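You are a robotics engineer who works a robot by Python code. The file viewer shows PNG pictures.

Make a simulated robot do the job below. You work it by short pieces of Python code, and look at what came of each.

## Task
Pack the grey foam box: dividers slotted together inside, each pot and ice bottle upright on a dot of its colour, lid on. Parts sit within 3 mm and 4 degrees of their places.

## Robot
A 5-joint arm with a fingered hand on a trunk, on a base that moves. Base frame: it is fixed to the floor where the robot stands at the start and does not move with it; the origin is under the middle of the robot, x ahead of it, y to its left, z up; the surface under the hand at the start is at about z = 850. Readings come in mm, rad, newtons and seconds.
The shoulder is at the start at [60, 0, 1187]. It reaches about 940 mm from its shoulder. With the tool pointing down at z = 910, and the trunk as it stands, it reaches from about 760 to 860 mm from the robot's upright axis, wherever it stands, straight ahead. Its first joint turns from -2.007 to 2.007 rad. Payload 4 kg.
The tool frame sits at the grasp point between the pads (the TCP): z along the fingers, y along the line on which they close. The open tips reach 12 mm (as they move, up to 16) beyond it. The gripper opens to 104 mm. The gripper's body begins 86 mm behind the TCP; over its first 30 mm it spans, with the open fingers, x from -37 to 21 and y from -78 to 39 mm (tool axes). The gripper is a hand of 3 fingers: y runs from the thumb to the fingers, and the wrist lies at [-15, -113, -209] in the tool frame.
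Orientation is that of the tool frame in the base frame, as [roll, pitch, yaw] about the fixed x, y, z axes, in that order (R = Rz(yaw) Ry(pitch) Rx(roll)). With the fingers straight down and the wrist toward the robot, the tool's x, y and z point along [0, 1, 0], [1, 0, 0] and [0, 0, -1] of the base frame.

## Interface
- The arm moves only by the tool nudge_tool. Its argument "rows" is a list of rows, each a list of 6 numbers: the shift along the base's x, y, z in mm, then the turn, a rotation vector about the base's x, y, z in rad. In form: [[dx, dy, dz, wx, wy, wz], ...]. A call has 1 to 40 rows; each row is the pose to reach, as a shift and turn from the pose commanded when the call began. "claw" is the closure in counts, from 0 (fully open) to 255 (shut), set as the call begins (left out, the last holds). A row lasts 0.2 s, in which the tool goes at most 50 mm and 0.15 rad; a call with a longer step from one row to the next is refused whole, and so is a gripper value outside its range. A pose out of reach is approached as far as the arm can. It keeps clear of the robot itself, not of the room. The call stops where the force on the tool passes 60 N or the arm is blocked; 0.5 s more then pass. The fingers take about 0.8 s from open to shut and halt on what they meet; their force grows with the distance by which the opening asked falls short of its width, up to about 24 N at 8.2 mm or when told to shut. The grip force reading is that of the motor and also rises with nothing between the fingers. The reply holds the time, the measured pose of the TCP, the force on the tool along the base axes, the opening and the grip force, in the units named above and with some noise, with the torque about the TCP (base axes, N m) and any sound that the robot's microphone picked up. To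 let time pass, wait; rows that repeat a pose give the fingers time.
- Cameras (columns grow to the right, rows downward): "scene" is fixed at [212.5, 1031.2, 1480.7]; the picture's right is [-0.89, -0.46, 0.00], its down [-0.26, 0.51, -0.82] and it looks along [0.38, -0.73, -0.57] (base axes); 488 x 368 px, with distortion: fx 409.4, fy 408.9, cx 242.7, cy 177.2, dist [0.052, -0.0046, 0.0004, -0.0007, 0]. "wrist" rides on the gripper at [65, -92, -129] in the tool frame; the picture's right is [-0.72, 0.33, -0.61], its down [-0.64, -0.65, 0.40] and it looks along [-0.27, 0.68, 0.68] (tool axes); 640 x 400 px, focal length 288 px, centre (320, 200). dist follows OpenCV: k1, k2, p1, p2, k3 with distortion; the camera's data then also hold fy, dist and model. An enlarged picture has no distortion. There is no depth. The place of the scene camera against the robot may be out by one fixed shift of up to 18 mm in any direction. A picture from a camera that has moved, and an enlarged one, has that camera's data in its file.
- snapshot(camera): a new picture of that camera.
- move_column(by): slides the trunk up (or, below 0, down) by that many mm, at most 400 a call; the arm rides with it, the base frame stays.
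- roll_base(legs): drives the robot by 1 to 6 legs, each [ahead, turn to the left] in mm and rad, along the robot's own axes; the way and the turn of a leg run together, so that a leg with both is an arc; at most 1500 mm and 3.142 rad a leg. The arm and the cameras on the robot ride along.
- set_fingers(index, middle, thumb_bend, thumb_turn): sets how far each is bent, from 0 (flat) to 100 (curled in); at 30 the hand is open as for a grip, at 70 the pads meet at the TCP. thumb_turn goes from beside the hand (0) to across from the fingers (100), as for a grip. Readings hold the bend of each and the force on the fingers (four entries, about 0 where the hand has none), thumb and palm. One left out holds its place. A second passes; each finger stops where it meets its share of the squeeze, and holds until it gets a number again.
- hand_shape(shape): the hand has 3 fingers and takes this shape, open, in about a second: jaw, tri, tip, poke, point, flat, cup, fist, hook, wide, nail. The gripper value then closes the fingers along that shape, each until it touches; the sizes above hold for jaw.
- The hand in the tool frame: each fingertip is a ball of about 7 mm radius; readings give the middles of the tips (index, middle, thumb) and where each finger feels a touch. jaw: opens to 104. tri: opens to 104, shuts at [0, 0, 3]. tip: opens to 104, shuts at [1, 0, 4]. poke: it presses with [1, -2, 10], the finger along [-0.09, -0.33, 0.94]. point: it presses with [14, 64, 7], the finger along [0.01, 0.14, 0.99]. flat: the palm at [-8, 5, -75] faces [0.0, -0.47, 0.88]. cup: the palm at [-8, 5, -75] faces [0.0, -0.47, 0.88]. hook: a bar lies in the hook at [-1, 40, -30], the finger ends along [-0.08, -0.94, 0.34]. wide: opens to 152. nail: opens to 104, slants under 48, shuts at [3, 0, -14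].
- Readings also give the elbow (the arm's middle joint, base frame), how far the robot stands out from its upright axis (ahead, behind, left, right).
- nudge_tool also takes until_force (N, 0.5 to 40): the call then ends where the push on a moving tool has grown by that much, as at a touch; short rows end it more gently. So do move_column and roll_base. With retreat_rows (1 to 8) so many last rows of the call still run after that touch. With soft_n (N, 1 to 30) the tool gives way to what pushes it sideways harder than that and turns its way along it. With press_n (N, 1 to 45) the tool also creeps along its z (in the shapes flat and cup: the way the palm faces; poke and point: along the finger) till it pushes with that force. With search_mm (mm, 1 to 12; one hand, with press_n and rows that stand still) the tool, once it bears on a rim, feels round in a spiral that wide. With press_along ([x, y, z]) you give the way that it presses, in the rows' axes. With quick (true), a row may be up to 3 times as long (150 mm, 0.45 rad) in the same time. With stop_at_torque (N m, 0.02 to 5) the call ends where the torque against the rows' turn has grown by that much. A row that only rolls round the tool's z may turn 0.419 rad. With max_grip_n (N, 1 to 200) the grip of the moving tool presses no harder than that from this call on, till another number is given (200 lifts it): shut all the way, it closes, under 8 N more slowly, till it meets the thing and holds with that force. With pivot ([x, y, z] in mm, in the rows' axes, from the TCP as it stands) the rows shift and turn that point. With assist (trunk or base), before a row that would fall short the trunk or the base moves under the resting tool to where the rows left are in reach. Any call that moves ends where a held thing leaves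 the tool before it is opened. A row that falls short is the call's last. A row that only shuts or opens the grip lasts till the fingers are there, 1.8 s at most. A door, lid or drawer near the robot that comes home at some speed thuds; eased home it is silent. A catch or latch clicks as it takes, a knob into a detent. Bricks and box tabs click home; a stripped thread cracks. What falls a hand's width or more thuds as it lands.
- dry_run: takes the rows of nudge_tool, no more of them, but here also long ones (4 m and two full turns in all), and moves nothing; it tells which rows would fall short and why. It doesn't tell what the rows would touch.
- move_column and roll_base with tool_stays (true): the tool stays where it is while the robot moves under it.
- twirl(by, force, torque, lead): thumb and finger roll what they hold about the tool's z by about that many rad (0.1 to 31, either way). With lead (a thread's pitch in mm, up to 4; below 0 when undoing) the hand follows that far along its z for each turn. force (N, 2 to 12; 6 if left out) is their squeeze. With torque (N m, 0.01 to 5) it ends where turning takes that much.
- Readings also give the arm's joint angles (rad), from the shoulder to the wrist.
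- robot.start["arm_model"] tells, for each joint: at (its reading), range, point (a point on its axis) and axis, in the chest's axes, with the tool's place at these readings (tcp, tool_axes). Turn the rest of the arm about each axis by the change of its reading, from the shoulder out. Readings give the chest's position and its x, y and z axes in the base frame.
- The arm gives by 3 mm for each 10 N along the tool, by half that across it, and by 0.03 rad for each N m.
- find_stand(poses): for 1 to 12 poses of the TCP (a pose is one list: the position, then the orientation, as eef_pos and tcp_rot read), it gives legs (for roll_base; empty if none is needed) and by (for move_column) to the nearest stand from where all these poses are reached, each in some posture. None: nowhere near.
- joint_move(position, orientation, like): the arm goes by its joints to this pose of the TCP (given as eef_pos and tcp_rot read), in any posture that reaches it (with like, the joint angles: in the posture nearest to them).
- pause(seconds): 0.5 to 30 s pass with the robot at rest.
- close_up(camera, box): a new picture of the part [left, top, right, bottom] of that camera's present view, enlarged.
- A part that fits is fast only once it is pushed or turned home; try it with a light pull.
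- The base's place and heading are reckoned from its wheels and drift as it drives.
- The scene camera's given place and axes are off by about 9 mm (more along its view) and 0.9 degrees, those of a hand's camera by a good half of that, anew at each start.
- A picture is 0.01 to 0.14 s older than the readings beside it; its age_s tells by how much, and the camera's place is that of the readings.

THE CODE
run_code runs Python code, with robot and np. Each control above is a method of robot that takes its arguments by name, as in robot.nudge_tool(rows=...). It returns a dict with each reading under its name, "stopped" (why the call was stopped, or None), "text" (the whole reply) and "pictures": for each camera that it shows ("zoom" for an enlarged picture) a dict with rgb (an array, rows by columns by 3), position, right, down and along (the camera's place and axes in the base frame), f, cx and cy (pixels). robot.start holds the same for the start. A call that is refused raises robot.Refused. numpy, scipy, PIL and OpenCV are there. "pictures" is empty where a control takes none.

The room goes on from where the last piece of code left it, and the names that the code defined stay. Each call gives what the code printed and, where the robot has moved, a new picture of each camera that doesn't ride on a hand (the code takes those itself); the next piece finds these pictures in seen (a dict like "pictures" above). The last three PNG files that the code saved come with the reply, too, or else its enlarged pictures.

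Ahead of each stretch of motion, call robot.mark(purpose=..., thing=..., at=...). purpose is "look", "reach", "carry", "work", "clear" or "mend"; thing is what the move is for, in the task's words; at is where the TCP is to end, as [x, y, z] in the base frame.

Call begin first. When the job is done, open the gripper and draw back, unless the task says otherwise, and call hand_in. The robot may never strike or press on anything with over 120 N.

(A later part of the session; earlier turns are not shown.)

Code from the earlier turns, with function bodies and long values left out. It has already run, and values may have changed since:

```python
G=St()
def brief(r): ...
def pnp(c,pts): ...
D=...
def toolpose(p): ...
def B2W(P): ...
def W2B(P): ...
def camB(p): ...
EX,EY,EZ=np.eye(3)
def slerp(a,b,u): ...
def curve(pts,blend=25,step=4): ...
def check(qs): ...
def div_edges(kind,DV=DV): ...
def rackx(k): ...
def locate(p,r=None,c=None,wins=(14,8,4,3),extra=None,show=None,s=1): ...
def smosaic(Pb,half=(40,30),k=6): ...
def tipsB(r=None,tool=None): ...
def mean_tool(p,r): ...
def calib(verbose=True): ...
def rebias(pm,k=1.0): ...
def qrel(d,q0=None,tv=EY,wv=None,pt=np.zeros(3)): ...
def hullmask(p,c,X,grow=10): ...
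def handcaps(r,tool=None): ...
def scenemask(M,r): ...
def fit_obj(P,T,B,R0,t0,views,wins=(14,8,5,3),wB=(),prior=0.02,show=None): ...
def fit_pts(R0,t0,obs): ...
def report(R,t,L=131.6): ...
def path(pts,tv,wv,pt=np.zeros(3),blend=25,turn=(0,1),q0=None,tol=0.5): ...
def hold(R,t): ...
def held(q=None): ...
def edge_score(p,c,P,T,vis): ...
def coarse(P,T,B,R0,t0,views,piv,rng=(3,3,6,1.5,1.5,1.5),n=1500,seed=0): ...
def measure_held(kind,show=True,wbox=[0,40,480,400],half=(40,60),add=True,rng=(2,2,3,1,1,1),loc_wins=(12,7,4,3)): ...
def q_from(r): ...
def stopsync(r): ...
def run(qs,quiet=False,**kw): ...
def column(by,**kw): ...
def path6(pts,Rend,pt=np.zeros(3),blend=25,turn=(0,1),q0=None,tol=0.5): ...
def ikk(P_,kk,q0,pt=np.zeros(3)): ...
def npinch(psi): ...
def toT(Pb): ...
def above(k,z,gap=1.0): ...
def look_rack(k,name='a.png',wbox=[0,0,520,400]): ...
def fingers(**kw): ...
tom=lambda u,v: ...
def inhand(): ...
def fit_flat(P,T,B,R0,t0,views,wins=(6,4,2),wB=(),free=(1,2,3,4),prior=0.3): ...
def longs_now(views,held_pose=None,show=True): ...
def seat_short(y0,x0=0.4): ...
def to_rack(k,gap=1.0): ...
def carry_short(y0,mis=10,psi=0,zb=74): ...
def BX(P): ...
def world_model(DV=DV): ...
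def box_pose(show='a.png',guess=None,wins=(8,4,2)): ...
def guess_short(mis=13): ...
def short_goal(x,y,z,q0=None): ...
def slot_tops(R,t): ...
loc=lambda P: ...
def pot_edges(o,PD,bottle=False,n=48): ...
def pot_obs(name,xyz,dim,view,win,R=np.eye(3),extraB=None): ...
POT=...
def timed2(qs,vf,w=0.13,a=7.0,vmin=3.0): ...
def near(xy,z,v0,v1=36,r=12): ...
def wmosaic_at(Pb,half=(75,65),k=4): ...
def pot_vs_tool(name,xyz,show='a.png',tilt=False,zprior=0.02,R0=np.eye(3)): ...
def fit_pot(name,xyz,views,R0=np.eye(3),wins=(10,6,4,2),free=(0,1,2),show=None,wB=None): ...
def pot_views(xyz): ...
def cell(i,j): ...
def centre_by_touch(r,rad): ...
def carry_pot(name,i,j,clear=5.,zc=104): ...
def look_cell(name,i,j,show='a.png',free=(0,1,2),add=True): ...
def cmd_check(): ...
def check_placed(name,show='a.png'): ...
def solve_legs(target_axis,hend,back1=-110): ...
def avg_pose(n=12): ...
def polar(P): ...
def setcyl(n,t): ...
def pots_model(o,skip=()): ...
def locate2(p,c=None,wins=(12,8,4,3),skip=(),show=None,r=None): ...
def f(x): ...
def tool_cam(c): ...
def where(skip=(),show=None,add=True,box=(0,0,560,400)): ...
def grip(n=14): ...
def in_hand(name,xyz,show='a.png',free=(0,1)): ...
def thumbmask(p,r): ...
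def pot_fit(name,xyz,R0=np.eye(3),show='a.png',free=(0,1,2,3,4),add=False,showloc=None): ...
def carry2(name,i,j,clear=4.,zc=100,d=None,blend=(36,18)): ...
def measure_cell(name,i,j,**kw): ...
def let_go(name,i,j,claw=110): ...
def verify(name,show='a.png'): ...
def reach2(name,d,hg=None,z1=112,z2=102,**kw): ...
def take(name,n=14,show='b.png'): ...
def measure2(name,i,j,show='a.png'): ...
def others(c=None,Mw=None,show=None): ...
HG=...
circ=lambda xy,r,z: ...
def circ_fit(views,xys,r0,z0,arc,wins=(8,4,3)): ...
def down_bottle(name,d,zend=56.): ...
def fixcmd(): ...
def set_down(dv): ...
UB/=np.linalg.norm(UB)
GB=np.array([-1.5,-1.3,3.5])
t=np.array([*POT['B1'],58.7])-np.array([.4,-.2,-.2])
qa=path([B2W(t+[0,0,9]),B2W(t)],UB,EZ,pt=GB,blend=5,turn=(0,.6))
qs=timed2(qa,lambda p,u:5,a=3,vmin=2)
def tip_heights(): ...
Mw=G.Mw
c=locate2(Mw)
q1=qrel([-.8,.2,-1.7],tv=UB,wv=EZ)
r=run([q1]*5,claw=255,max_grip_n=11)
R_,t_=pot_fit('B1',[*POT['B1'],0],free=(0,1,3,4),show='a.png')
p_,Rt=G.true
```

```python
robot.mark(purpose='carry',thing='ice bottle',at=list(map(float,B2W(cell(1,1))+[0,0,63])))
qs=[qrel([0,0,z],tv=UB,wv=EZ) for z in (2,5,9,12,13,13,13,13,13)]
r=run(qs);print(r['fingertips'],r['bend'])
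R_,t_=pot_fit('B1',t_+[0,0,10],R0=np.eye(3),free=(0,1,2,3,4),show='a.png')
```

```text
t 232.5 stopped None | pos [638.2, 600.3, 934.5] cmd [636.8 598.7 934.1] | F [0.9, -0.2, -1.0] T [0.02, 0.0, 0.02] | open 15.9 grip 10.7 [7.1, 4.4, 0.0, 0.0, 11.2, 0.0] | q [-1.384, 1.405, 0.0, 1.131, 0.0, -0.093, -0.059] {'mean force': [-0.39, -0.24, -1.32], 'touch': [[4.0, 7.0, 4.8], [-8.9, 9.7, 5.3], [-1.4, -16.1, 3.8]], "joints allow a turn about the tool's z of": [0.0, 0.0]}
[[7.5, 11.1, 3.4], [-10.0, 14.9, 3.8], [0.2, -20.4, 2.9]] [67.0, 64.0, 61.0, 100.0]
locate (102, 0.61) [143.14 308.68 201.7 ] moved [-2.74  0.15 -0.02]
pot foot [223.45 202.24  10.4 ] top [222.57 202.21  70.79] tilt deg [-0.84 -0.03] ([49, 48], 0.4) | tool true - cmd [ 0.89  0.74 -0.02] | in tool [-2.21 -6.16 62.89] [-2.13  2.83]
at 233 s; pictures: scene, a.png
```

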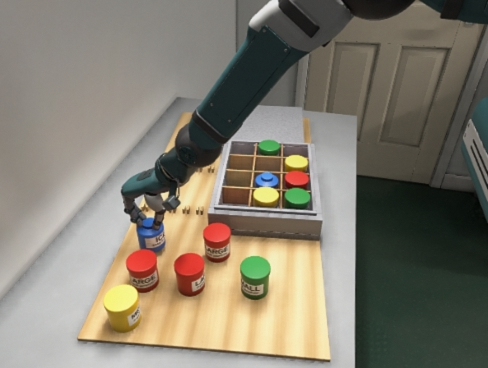

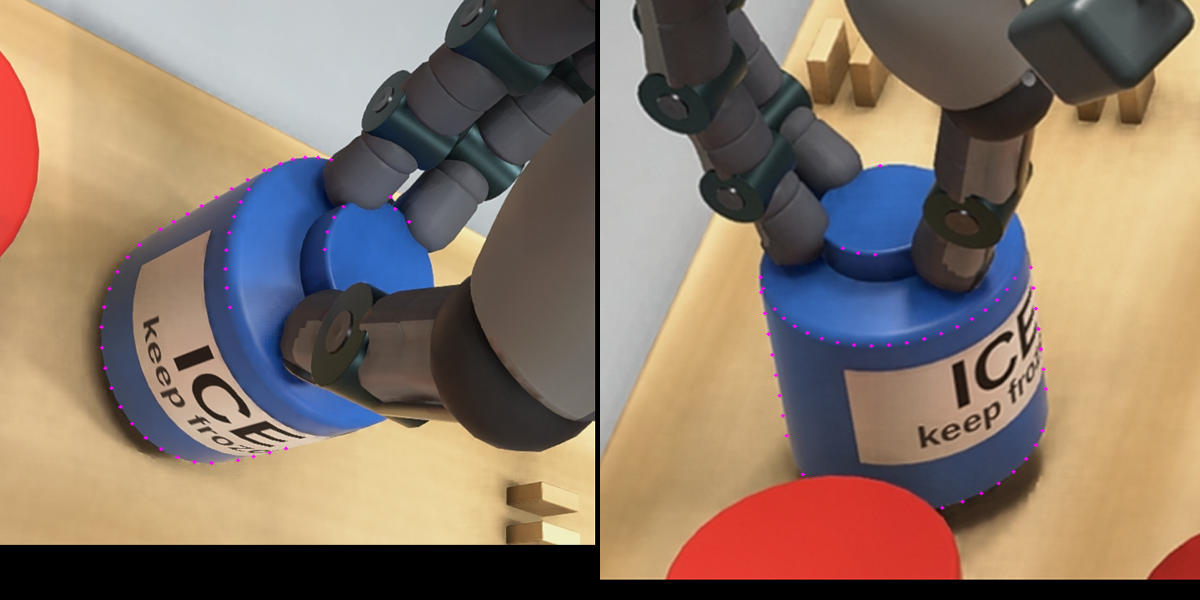

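```python
u=np.array([-.037,.050,-1]);u/=np.linalg.norm(u);x_=np.array([1.,0,0]);x_-=u*(x_@u);x_/=np.linalg.norm(x_);G.oR=np.c_[x_,np.cross(u,x_),u];G.ot=np.array([-2.2,-6.2,62.9])
r=carry2('B1',1,1,d=np.array([.8,1.,-.3]),clear=4.,blend=(34,18))
R0,t0=held();R_,t_=pot_fit('B1',t0+[.8,1.,-.3],free=(0,1,3,4),add=False);c=cell(1,1)
p_,Rt=G.true;th=p_+Rt@G.ot/G.sc-c;print('by hand',th,'foot',t_-c,'top',t_+R_[:,2]*60.4-c);others()
```

```text
least side gap 12.6 elbow 1.62
22 rows: every row is in reach
t 237.4 stopped None | pos [532.3, 286.0, 945.4] cmd [530.7 285.2 945.8] | F [0.2, 1.4, -0.7] T [0.03, -0.03, -0.02] | open 15.5 grip 10.2 [6.7, 4.1, 0.0, 0.0, 10.3, 0.0] | q [-0.887, 1.25, 0.0, 1.478, 0.0, -0.279, -0.052] {'touch': [[4.1, 7.3, 4.4], [-10.0, 9.9, 5.1], [-1.0, -15.7, 3.6]], "joints allow a turn about the tool's z of": [0.0, 0.0]}
locate (326, 0.3) [-19.59  94.77 215.63] moved [-0.24  0.33  0.13]
pot foot [ -2.3  -33.24  21.83] top [ -2.83 -35.07  82.2 ] tilt deg [-0.5  -1.74] ([37, 37], 0.61) | tool true - cmd [1.45 0.42 0.26] | in tool [-0.75 -6.74 63.36] [-3.41  3.46]
by hand [ 0.65 -0.13  4.55] foot [1.3  1.23 4.03] top [ 0.77 -0.6  64.4 ]
   R4 [0.41 0.87] ([24], 0.43)
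   Y3 [-0.22 -0.15] ([38], 0.38)
   B2 [ 0.12 -0.17] ([95], 0.42)
at 237 s; pictures: scene, a.png
```

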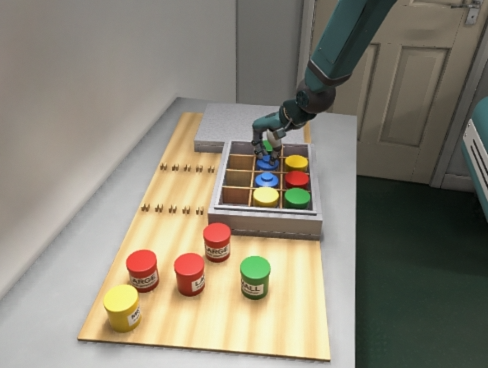

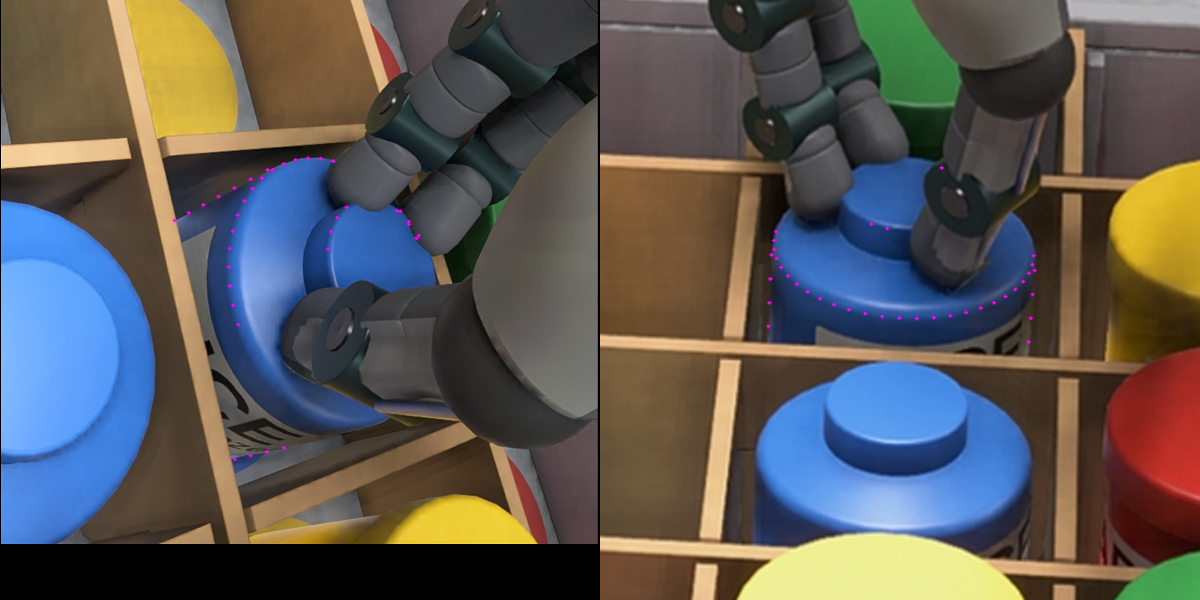

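```python
def set_down(dv):
    u=G.R.T@EZ
    q1=qrel(np.array(dv)*[1,1,.55],tv=u,wv=EZ);q2=qrel(dv,tv=u,wv=EZ)
    r=run([q1,q2]);return r
r=set_down([-.9,-.4,-3.9])
R0,t0=held();R_,t_=pot_fit('B1',[*(t0+G.d)[:2],D['hf']+.4],free=(0,1,3,4),add=False,show=None);c=cell(1,1);print('foot',t_-c,'top',t_+R_[:,2]*60.4-c)
if np.linalg.norm((t_+R_[:,2]*20-c)[:2])<1.9:
    r=let_go('B1',1,1,claw=112)
    t_=verify('B1',show='b.png')
    if np.linalg.norm(fit_pot('B1',c,G.V,free=(0,1),wins=(6,4,2))[1][:2]-c[:2])<2:
        r=reach2('G2',np.array([.2,.4,-.4]))
        g,d=where(show='a.png');print('want',POT['G2'],HG)
```

```text
t 238.0 stopped None | pos [530.6, 284.8, 942.4] cmd [530.  284.5 941.9] | F [-0.5, -0.2, -0.4] T [-0.02, 0.02, 0.0] | open 15.5 grip 11.2 [6.4, 4.8, 0.0, 0.0, 10.6, 0.0] | q [-0.885, 1.258, 0.0, 1.475, 0.0, -0.284, -0.054] {'touch': [[3.9, 7.5, 4.9], [-9.5, 9.9, 5.5], [-1.1, -15.9, 3.6]], "joints allow a turn about the tool's z of": [0.0, 0.0]}
locate (325, 0.31) [-21.14  94.87 211.84] moved [ 0.2   0.59 -0.39]
pot foot [ -4.76 -33.18  18.25] top [ -4.17 -35.81  78.59] tilt deg [ 0.56 -2.49] ([27, 36], 0.48) | tool true - cmd [0.6  0.77 0.46] | in tool [-1.12 -7.34 63.25] [-3.25  4.77]
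foot [-1.16  1.3   0.45] top [-0.56 -1.33 60.79]
t 239.4 stopped None | pos [530.6, 284.7, 942.8] cmd [530.  284.5 941.9] | F [-0.4, -0.2, -0.8] T [-0.04, 0.01, -0.05] | open 58.9 grip 0.2 [0.1, 0.0, 0.0, 0.1, 0.0, 0.1] | q [-0.885, 1.258, 0.0, 1.477, 0.0, -0.284, -0.054] {'mean force': [0.22, -0.03, -0.36], "joints allow a turn about the tool's z of": [0.0, 0.0]}
[[6.6, 36.2, 3.9], [-11.5, 35.9, 4.2], [-0.5, -38.0, 2.5]] None
locate (309, 0.33) [-21.31  94.8  212.14] moved [ 0.08  0.62 -0.48]
pot foot [ -4.92 -35.35  18.13] top [ -4.92 -35.35  78.53] tilt deg [0. 0.] ([40, 52], 0.38) | tool true - cmd [0.48 0.68 0.79] | in tool [-2.64 -5.92 63.82] [-1.88  2.63]
B1 off its dot [-1.32 -0.88  0.33] | standing: wrist [-1.24 -0.55] scene [-1.18 -1.43]
elbow 2.10
18 rows: every row is in reach
t 243.3 stopped None | pos [398.6, 587.2, 921.2] cmd [399.5 585.  920.9] | F [-0.1, -0.7, -0.5] T [0.01, 0.02, 0.0] | open 58.9 grip 0.1 [0.0, 0.0, 0.0, 0.1, 0.0, 0.0] | q [-1.398, 1.171, 0.0, 2.023, 0.0, -0.695, 0.002] {"joints allow a turn about the tool's z of": [0.0, 0.0]}
locate (238, 0.36) [-68.08 389.38 198.25] moved [-1.4  -0.32 -0.15]
grasp point [  4.67 290.13  56.37] minus commanded [-0.87  0.73 -0.05] turn mrad [ 4.76  2.23 -0.49]
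want [  5.73 289.8 ] 56.024961101014476
at 243 s; pictures: scene, b.png, a.png
```

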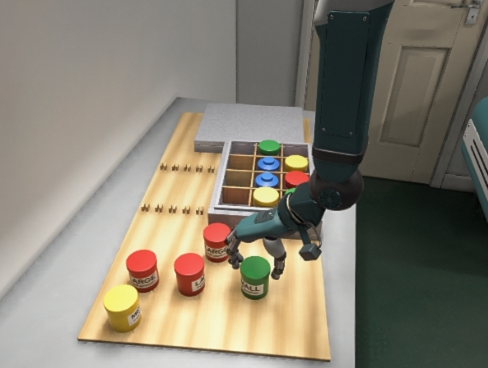

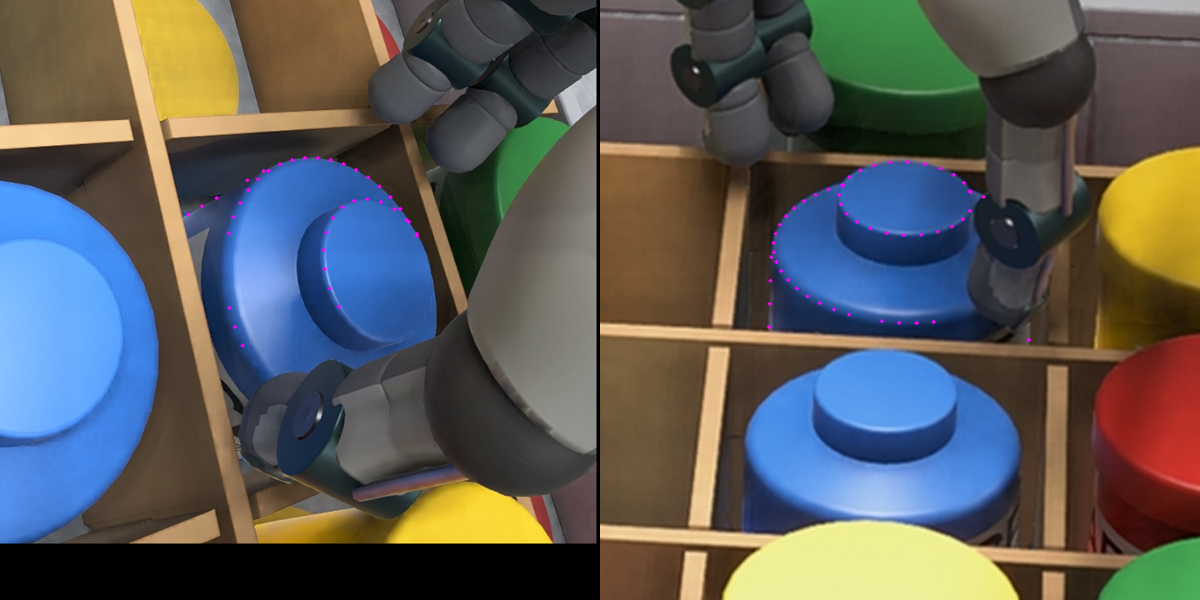

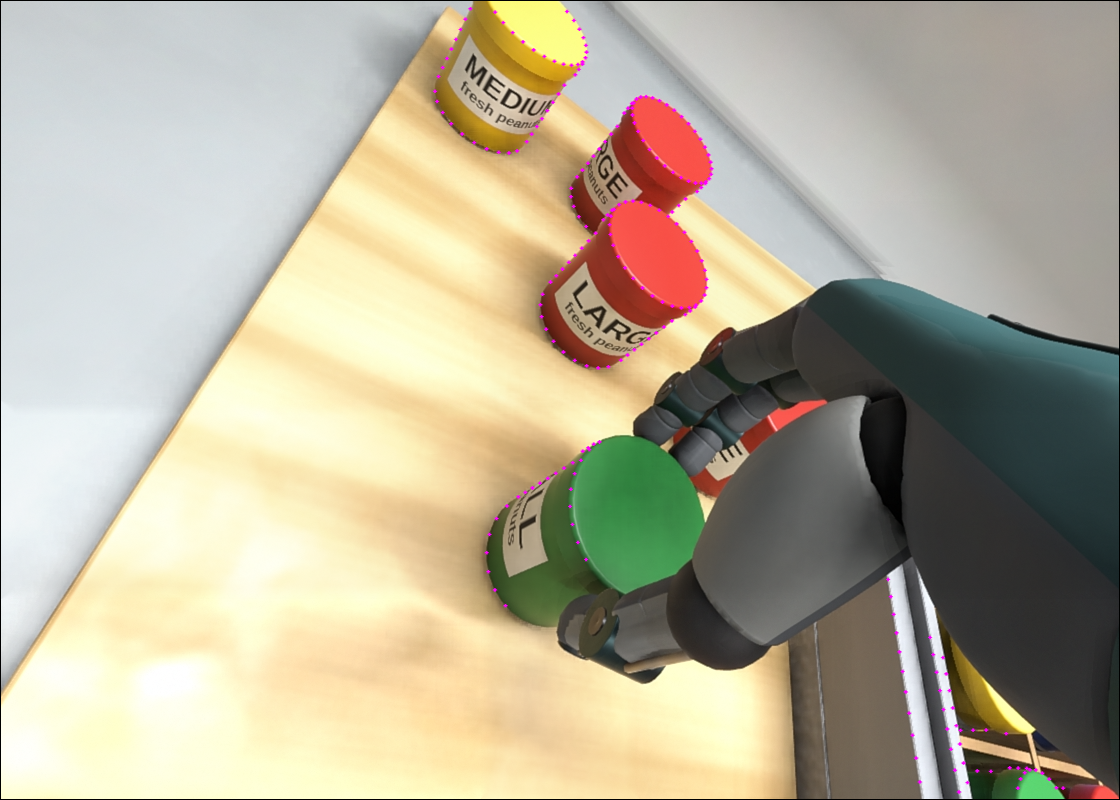

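```python
setcyl('B1',cell(1,1)+[-1.2,-.8,0])
r=take('G2')
DC=np.array([0.7,0.4,0.4])
r=carry2('G2',2,2,d=DC,clear=3.)
e=measure2('G2',2,2);others()
```

```text
t 244.5 stopped None | pos [398.8, 587.1, 921.2] cmd [399.5 585.  920.9] | F [-0.3, 0.3, -0.5] T [0.01, -0.03, -0.02] | open 47.5 grip 13.9 [7.5, 4.2, 0.0, 0.1, 11.8, 0.0] | q [-1.398, 1.171, 0.0, 2.023, 0.0, -0.695, 0.002] {'mean force': [0.08, -0.12, 0.24], 'touch': [[4.6, 26.3, 3.3], [-10.6, 25.9, 4.6], [-0.4, -25.0, 3.1]], "joints allow a turn about the tool's z of": [0.0, 0.0]}
[[6.3, 31.1, 4.4], [-10.9, 31.6, 4.3], [0.3, -31.5, 3.6]] [[4.6, 26.3, 3.3], [-10.6, 25.9, 4.6], [-0.4, -25.0, 3.1]]
locate (212, 0.36) [-67.88 389.15 198.57] moved [-1.25 -0.42  0.07]
pot foot [  5.16 289.92   0.  ] top [  5.16 289.92  60.4 ] tilt deg [0. 0.] ([45, 46], 0.52) | tool true - cmd [-0.74  0.59  0.15] | in tool [-1.23  0.63 60.5 ] [ 0.26 -0.24]
by touch [-1.92  0.44] by camera [-1.23  0.63 60.5 ]
least side gap 12.8 elbow 2.17
21 rows: every row is in reach
t 249.2 stopped None | pos [559.7, 374.6, 941.2] cmd [559.2 374.3 941.6] | F [0.1, -0.8, -0.7] T [0.01, 0.0, -0.01] | open 46.5 grip 14.3 [7.9, 4.8, 0.0, 0.1, 12.4, 0.0] | q [-1.033, 1.264, 0.0, 1.44, 0.0, -0.201, 0.002] {'touch': [[4.9, 26.6, 4.5], [-10.0, 27.1, 3.8], [-1.0, -26.4, 2.8]], "joints allow a turn about the tool's z of": [0.0, 0.0]}
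locate (243, 0.4) [ 32.55 153.75 218.28] moved [-0.18 -0.43 -0.18]
pot foot [63.45 35.31 20.55] top [63.45 35.31 80.95] tilt deg [0. 0.] ([22, 26], 0.61) | tool true - cmd [ 1.08  1.95 -1.2 ] | in tool [-1.43  0.51 59.14] [ 0.06 -0.69]
against the dot: by hand [-0.14  2.05  1.39] cap both [0.03 1.17 1.39] ([25, 27], 0.62) wrist [-0.01  1.22  1.39] scene [0.2  0.67 1.39]
   G3 [-0.08  0.34] ([49], 0.31)
   Y2 [0.4  0.87] ([34], 0.45)
   B2 [ 0.03 -0.75] ([31], 0.27)
   B1 [-1.13 -0.95] ([56], 0.36)
at 249 s; pictures: scene, b.png, a.png
```

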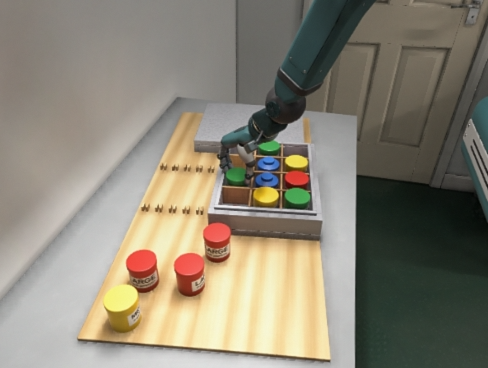

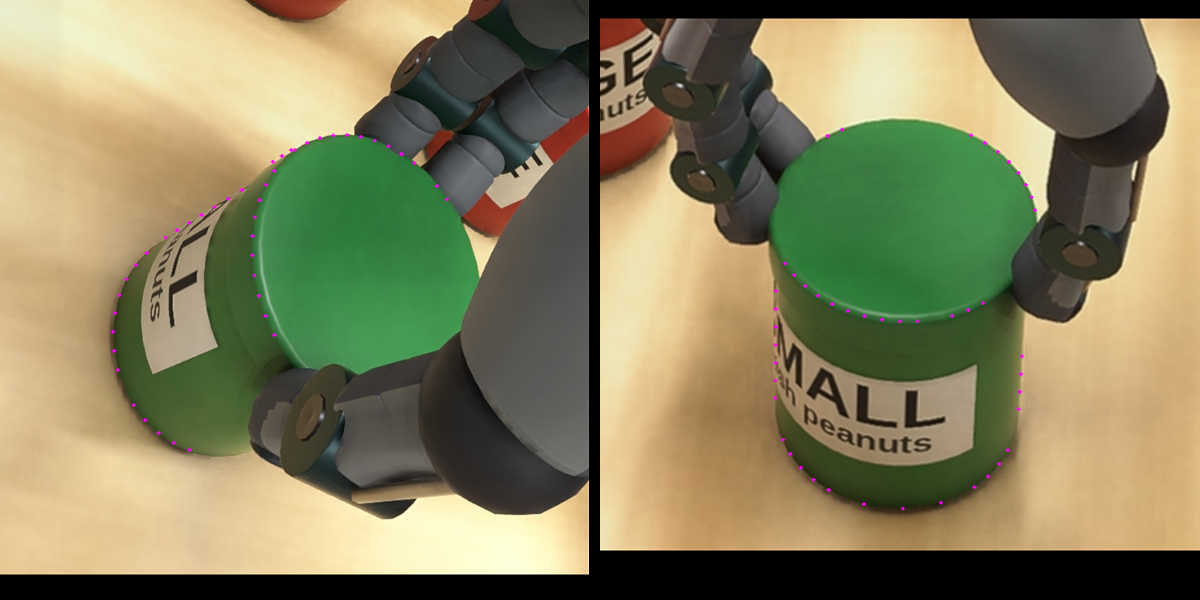

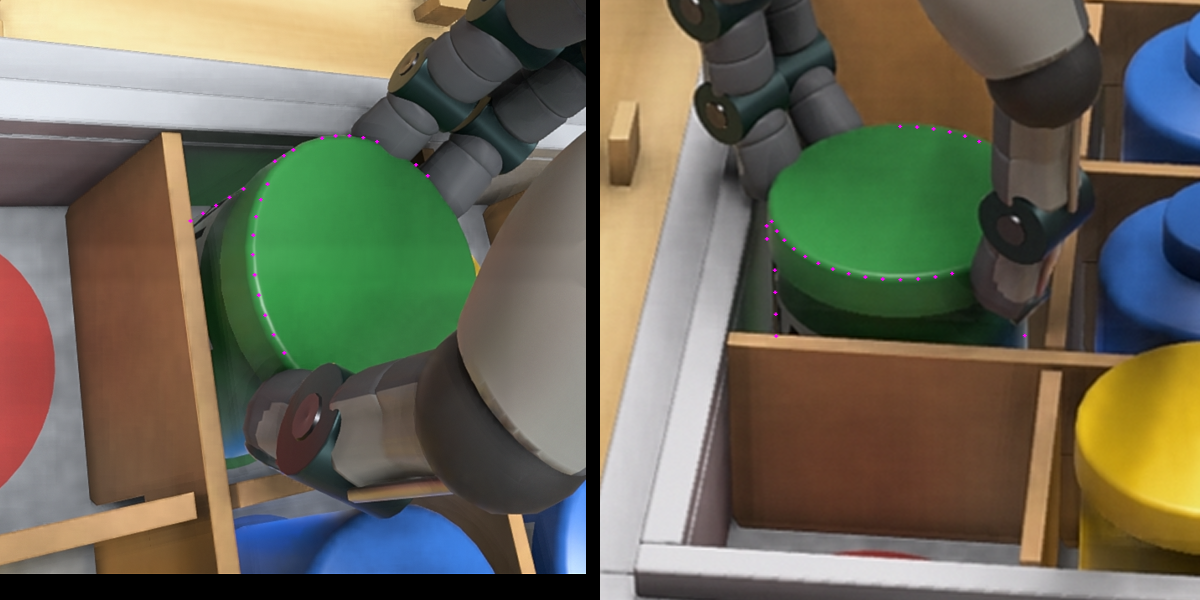

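```python
def finish(name,i,j,dv,nxt=None,dp=(.2,.4,-.4),claw=112):
    r=set_down(dv);r=let_go(name,i,j,claw=claw);t_=verify(name,show='b.png');c=cell(i,j)
    off=fit_pot(name,c,G.V,free=(0,1),wins=(6,4,2))[1]-c;print('off',off);setcyl(name,c+off)
    if np.linalg.norm(off[:2])<2 and max(r['finger forces'])<1.5 and nxt:
        r=reach2(nxt,np.array(dp));g,d=where(show='a.png');print('want',POT[nxt],HG)
finish('G2',2,2,[0,-1.4,-1.6],'R1')
```

```text
t 249.8 stopped None | pos [560.5, 374.9, 939.6] cmd [559.8 373.  940. ] | F [0.1, 0.7, -0.5] T [0.02, 0.03, 0.0] | open 46.4 grip 14.4 [8.0, 5.0, 0.0, 0.0, 12.4, 0.0] | q [-1.031, 1.267, 0.0, 1.433, 0.0, -0.199, 0.0] {'touch': [[5.1, 26.0, 3.9], [-10.6, 26.4, 3.4], [-1.1, -25.7, 2.7]], "joints allow a turn about the tool's z of": [0.0, 0.0]}
t 250.8 stopped None | pos [560.5, 374.9, 939.8] cmd [559.8 373.  940. ] | F [0.2, 0.2, -0.1] T [0.0, -0.04, 0.02] | open 56.8 grip 0.0 [0.1, 0.1, 0.0, 0.0, 0.0, 0.0] | q [-1.031, 1.267, 0.0, 1.433, 0.0, -0.199, 0.0] {'mean force': [0.18, 0.05, -0.61], "joints allow a turn about the tool's z of": [0.0, 0.0]}
[[6.1, 36.3, 3.8], [-11.0, 36.5, 4.0], [-1.3, -36.5, 3.7]] None
locate (241, 0.42) [ 32.55 152.3  217.27] moved [ 1.35  0.35 -0.79]
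pot foot [63.26 33.37 17.93] top [63.26 33.37 78.33] tilt deg [0. 0.] ([28, 31], 0.29) | tool true - cmd [ 0.9   1.73 -0.52] | in tool [-1.62  0.73 60.86] [-0.02 -0.69]
G2 off its dot [-0.35  0.16  0.13] | standing: wrist [-0.31  0.08] scene [-0.32 -0.05]
off [-0.33  0.06 -0.  ]
elbow 1.75
14 rows: every row is in reach
t 254.1 stopped None | pos [510.2, 544.9, 921.6] cmd [508.6 543.8 920.9] | F [-0.8, 0.0, -0.9] T [0.01, 0.0, 0.01] | open 56.9 grip 0.1 [0.0, 0.0, 0.1, 0.0, 0.0, 0.0] | q [-1.304, 1.23, 0.0, 1.676, 0.0, -0.408, 0.0] {"joints allow a turn about the tool's z of": [0.0, 0.0]}
locate (230, 0.57) [ 23.94 313.5  198.01] moved [-1.17 -0.7  -0.96]
grasp point [ 87.79 207.42  56.8 ] minus commanded [0.73 0.14 0.37] turn mrad [ 1.59 -3.13  0.07]
want [ 87.27 207.68] 56.024961101014476
at 254 s; pictures: scene, b.png, a.png
```

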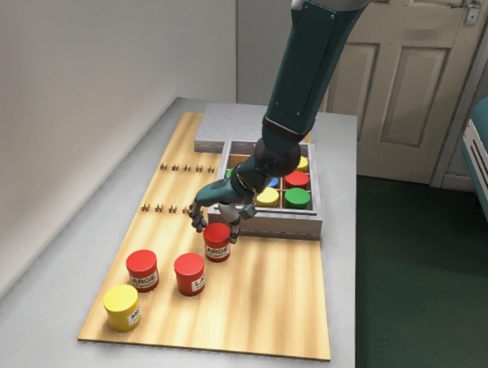

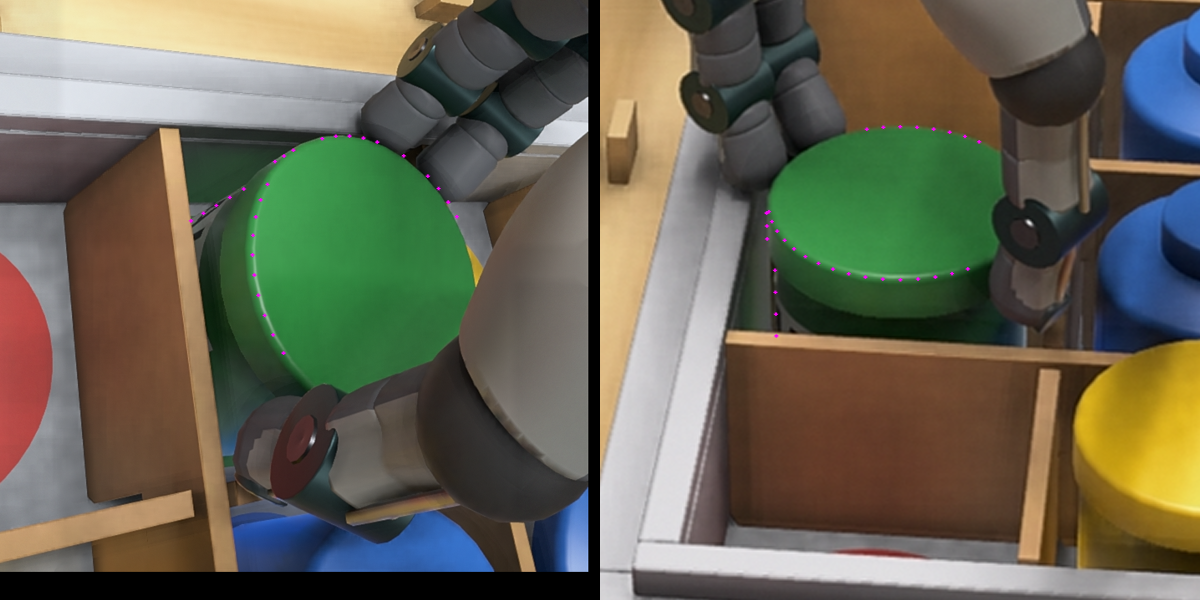

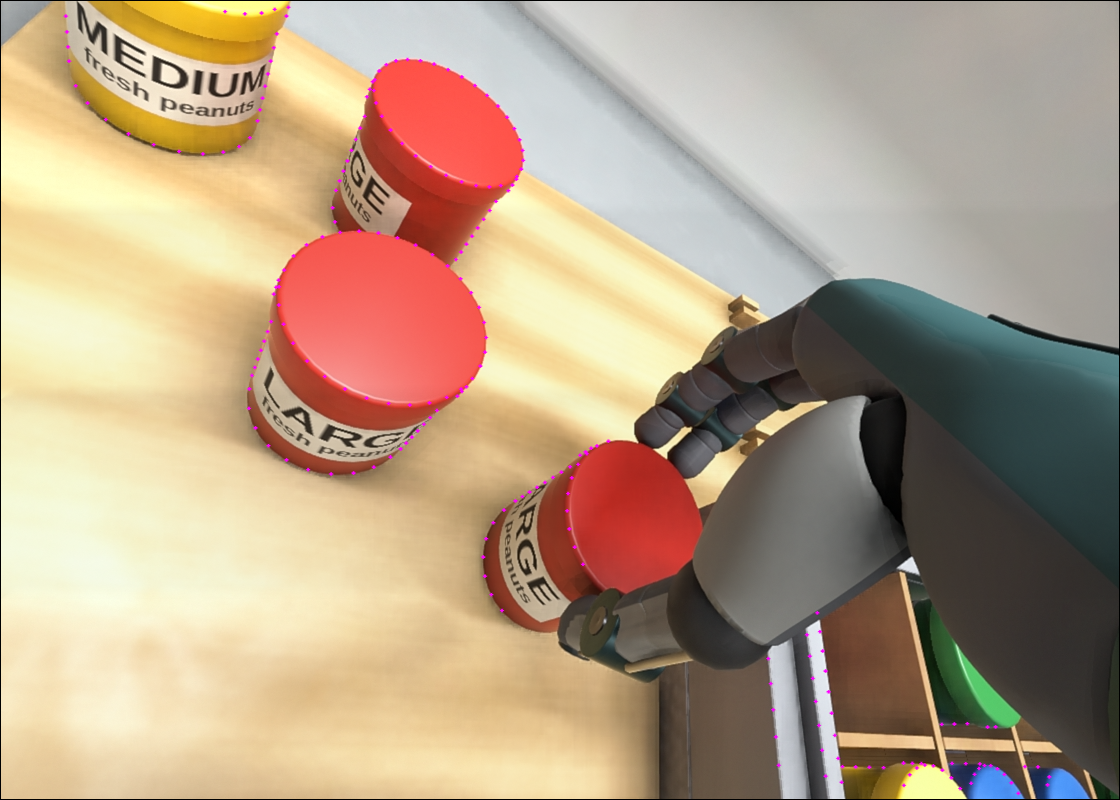

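```python
r=take('R1')
r=carry2('R1',2,3,d=np.array([.7,.8,0]),clear=3.,zc=96)
e=measure2('R1',2,3);others()
```

```text
t 255.1 stopped None | pos [510.0, 545.4, 921.7] cmd [508.6 543.8 920.9] | F [-0.2, -1.0, 0.2] T [0.01, -0.01, -0.01] | open 46.0 grip 13.7 [8.1, 4.2, 0.0, 0.0, 12.3, 0.0] | q [-1.306, 1.23, 0.0, 1.676, 0.0, -0.408, 0.002] {'mean force': [-0.03, 0.03, 0.22], 'touch': [[4.5, 25.2, 3.9], [-9.6, 26.3, 5.1], [-0.4, -25.7, 3.9]], "joints allow a turn about the tool's z of": [0.0, 0.0]}
[[6.0, 29.6, 4.1], [-11.7, 31.4, 4.5], [0.0, -31.7, 3.6]] [[4.5, 25.2, 3.9], [-9.6, 26.3, 5.1], [-0.4, -25.7, 3.9]]
locate (202, 0.53) [ 23.98 313.86 198.3 ] moved [-1.11 -0.77 -0.78]
pot foot [ 87.55 207.5    0.  ] top [ 87.55 207.5   60.4 ] tilt deg [0. 0.] ([40, 47], 0.63) | tool true - cmd [0.69 0.67 0.5 ] | in tool [-1.71 -0.09 60.86] [0.2  0.07]
by touch [-3.69 -0.18] by camera [-1.71 -0.09 60.86]
least side gap 12.8 elbow 1.82
16 rows: every row is in reach
t 258.6 stopped None | pos [533.0, 436.6, 943.7] cmd [531.7 436.5 942.4] | F [0.2, -0.3, -0.4] T [0.02, 0.03, 0.01] | open 45.2 grip 14.2 [8.2, 5.1, 0.1, 0.0, 13.2, 0.1] | q [-1.122, 1.203, 0.0, 1.607, 0.0, -0.311, -0.002] {'touch': [[5.3, 25.6, 4.5], [-10.9, 25.3, 3.9], [-1.5, -26.0, 3.2]], "joints allow a turn about the tool's z of": [0.0, 0.0]}
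locate (190, 0.51) [ 22.04 217.04 219.62] moved [ 0.59 -1.43 -2.09]
pot foot [63.9  99.86 21.3 ] top [63.9  99.86 81.7 ] tilt deg [0. 0.] ([24, 25], 0.64) | tool true - cmd [1.06 0.37 0.24] | in tool [-2.52  0.51 60.6 ] [-0.05 -0.27]
against the dot: by hand [ 0.09 -0.32  3.25] cap both [ 0.57 -0.96  3.25] ([23, 23], 0.7) wrist [0.08 0.42 3.25] scene [ 0.9  -1.57  3.25]
   G3 [-0.47  0.84] ([23], 0.31)
   Y2 [0.1  0.45] ([22], 0.57)
   B2 [ 0.11 -0.44] ([51], 0.46)
   B1 [-1.21 -0.8 ] ([65], 0.46)
at 259 s; pictures: scene, b.png, a.png
```

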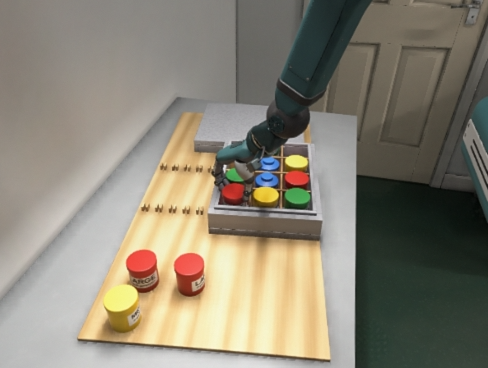

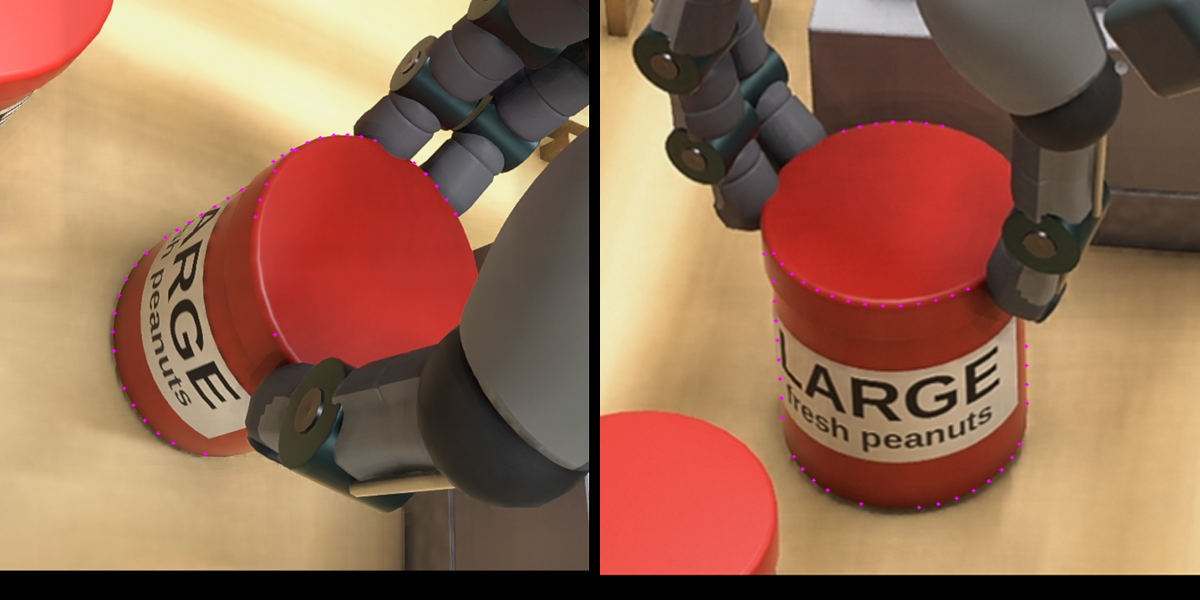

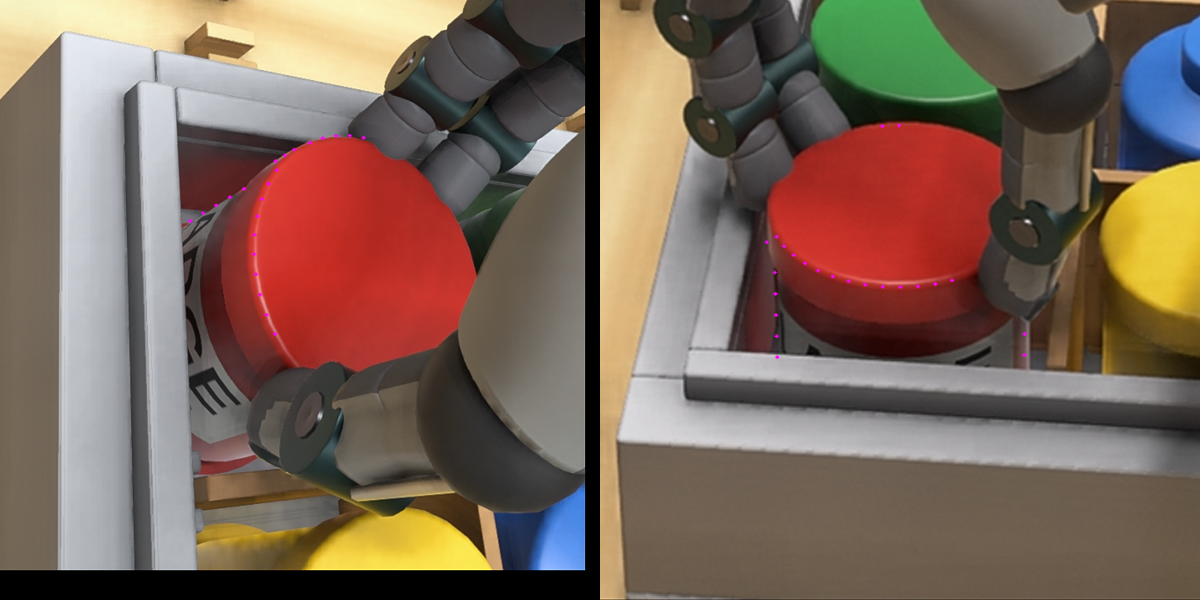

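```python
finish('R1',2,3,[-.3,.3,-3.0],'R3',dp=(.4,.4,0))
```

```text
t 259.4 stopped None | pos [531.2, 437.2, 940.7] cmd [531.3 436.6 939.4] | F [0.4, -0.6, 0.9] T [-0.02, -0.04, 0.02] | open 45.2 grip 14.1 [8.2, 5.0, 0.1, 0.0, 13.4, 0.1] | q [-1.122, 1.211, 0.0, 1.604, 0.0, -0.316, -0.002] {'touch': [[5.3, 25.4, 4.2], [-9.9, 25.5, 3.7], [-1.0, -24.9, 3.3]], "joints allow a turn about the tool's z of": [0.0, 0.0]}
t 260.6 stopped None | pos [531.1, 437.2, 940.8] cmd [531.3 436.6 939.4] | F [-0.3, -0.1, 0.7] T [0.02, 0.0, -0.02] | open 58.1 grip 0.1 [0.0, 0.0, 0.0, 0.0, 0.1, 0.0] | q [-1.122, 1.21, 0.0, 1.604, 0.0, -0.316, -0.002] {'mean force': [-0.06, -0.13, -0.04], "joints allow a turn about the tool's z of": [0.0, 0.0]}
[[6.1, 35.6, 4.1], [-11.3, 36.0, 4.3], [0.7, -37.3, 2.8]] None
locate (169, 0.59) [ 21.58 217.75 216.23] moved [ 0.   -0.1  -1.01]
pot foot [ 62.68 100.92  17.79] top [ 62.68 100.92  78.19] tilt deg [0. 0.] ([24, 30], 0.4) | tool true - cmd [ 0.97  0.72 -0.09] | in tool [-2.69 -0.49 60.81] [-0.02 -0.2 ]
R1 off its dot [-0.7   0.26 -0.01] | standing: wrist [-0.69  0.26] scene [-0.72  0.29]
off [-0.76  0.25 -0.  ]
elbow 1.73
15 rows: every row is in reach
t 264.0 stopped None | pos [507.6, 638.2, 919.9] cmd [507.3 638.3 920.5] | F [0.3, -0.7, 0.4] T [0.02, 0.0, 0.01] | open 58.2 grip 0.2 [0.0, 0.1, 0.0, 0.1, 0.0, 0.0] | q [-1.468, 1.243, 0.0, 1.634, 0.0, -0.377, 0.0] {"joints allow a turn about the tool's z of": [0.0, 0.0]}
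locate (172, 0.44) [ 46.5  387.28 198.08] moved [ 0.45 -1.4  -0.82]
grasp point [125.41 292.88  56.19] minus commanded [ 0.49 -0.17  0.16] turn mrad [ 2.37  5.34 -4.17]
want [125.31 293.45] 56.024961101014476
at 264 s; pictures: scene, b.png, a.png
```

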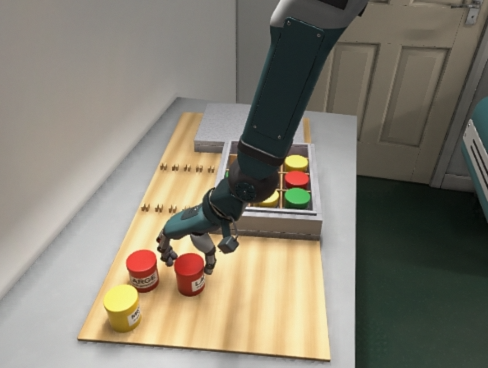

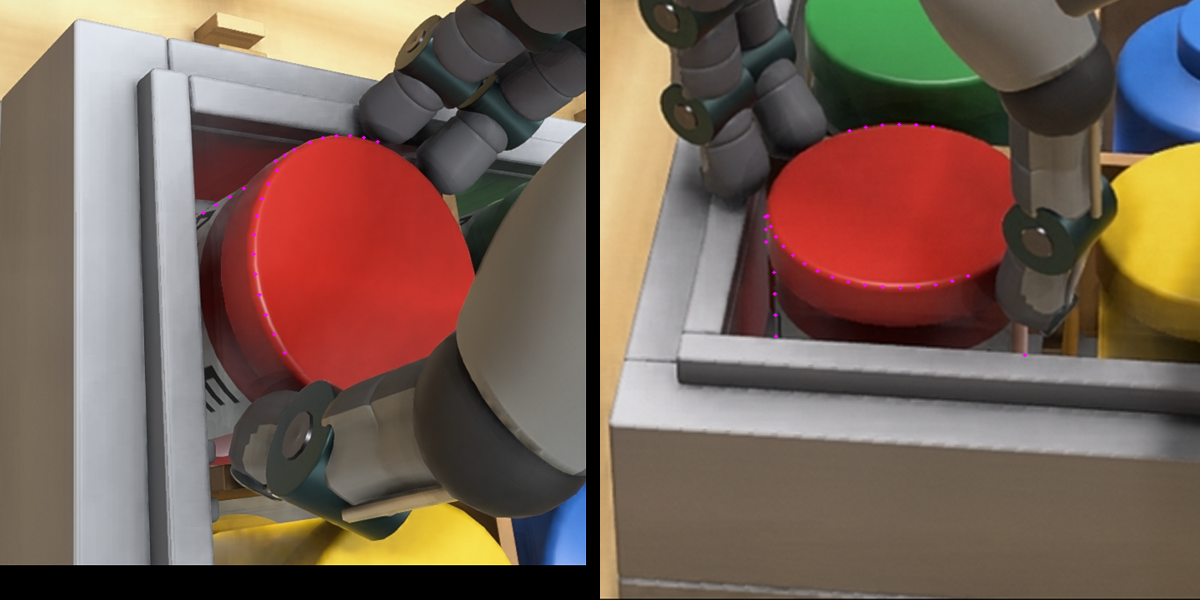

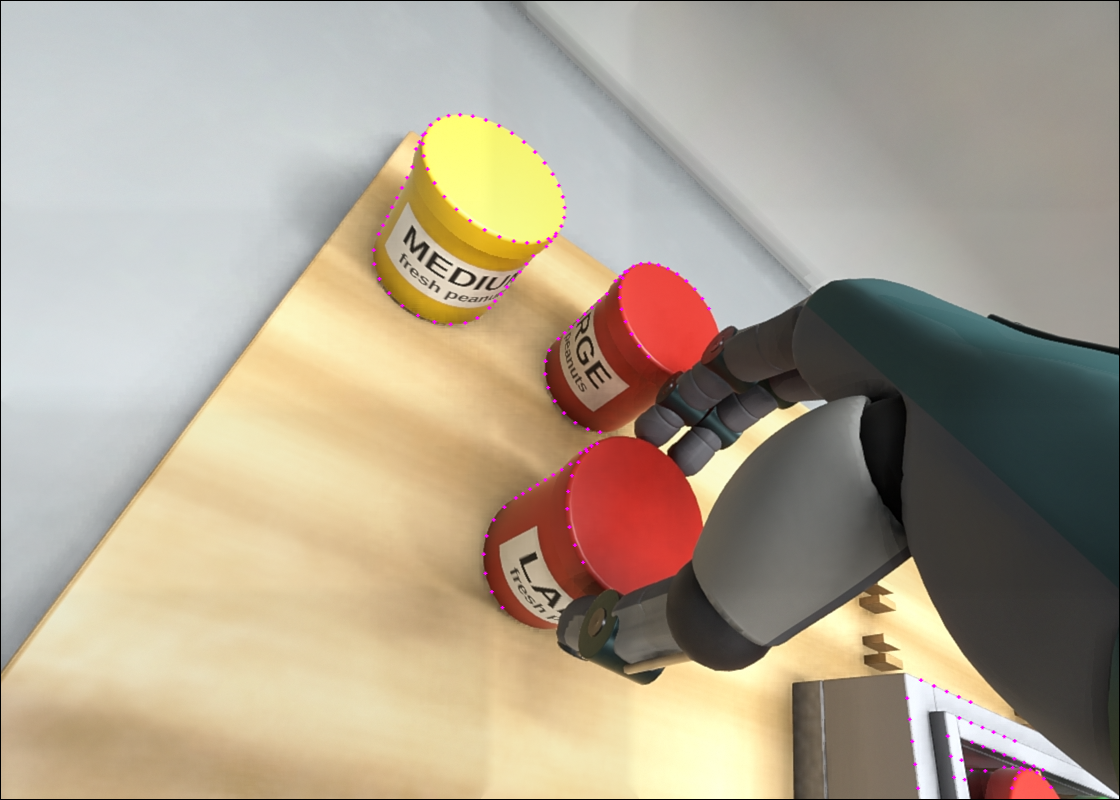

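```python
r=take('R3')
r=carry2('R3',0,0,d=np.array([.8,.5,.5]),clear=3.5)
e=measure2('R3',0,0);others()
```

```text
t 265.3 stopped None | pos [507.7, 638.2, 919.7] cmd [507.3 638.3 920.5] | F [0.2, 0.3, -0.8] T [0.01, -0.01, 0.01] | open 47.5 grip 13.7 [8.3, 4.7, 0.1, 0.1, 12.8, 0.0] | q [-1.468, 1.244, 0.0, 1.632, 0.0, -0.375, 0.002] {'mean force': [-0.13, 0.04, 0.3], 'touch': [[5.1, 25.3, 3.8], [-10.2, 25.0, 4.3], [-1.3, -27.0, 3.1]], "joints allow a turn about the tool's z of": [0.0, 0.0]}
[[5.6, 30.3, 4.3], [-10.9, 30.3, 4.5], [-0.4, -32.1, 2.5]] [[5.1, 25.3, 3.8], [-10.2, 25.0, 4.3], [-1.3, -27.0, 3.1]]
locate (144, 0.39) [ 47.3  387.81 197.85] moved [ 1.15 -0.82 -0.75]
pot foot [125.23 293.53   0.  ] top [125.23 293.53  60.4 ] tilt deg [0. 0.] ([45, 48], 0.83) | tool true - cmd [ 0.88  0.1  -0.14] | in tool [-0.74 -0.2  59.82] [-0.02 -0.42]
by touch [-1.53 -0.67] by camera [-0.74 -0.2  59.82]
least side gap 12.8 elbow 1.87
25 rows: every row is in reach
t 270.7 stopped None | pos [495.0, 194.4, 941.6] cmd [493.5 193.  941.3] | F [0.0, 0.1, -1.8] T [0.0, 0.01, -0.01] | open 46.0 grip 14.3 [8.6, 4.3, 0.1, 0.0, 12.6, 0.1] | q [-0.728, 1.274, 0.0, 1.407, 0.0, -0.18, 0.005] {'touch': [[5.0, 26.3, 3.9], [-10.2, 25.3, 5.3], [-0.8, -26.9, 2.2]], "joints allow a turn about the tool's z of": [0.0, 0.0]}
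locate (419, 0.6) [-65.85  20.17 218.69] moved [-1.61 -0.13 -0.86]
pot foot [ -70.32 -102.78   20.66] top [ -70.32 -102.78   81.06] tilt deg [0. 0.] ([23, 22], 0.73) | tool true - cmd [ 0.76  0.46 -0.16] | in tool [-1.23  0.72 59.79] [ 0.35 -0.27]
against the dot: by hand [0.1  0.4  2.84] cap both [0.48 0.51 2.84] ([33, 16], 0.7) wrist [0.51 0.6  2.84] scene [ 0.24 -1.25  2.84]
   G3 [-0.03 -0.34] ([65], 0.37)
   Y3 [-0.27  0.38] ([70], 0.85)
   B2 [ 0.24 -0.39] ([37], 0.35)
   B1 [-1.07 -0.88] ([86], 0.34)
at 271 s; pictures: scene, b.png, a.png
```

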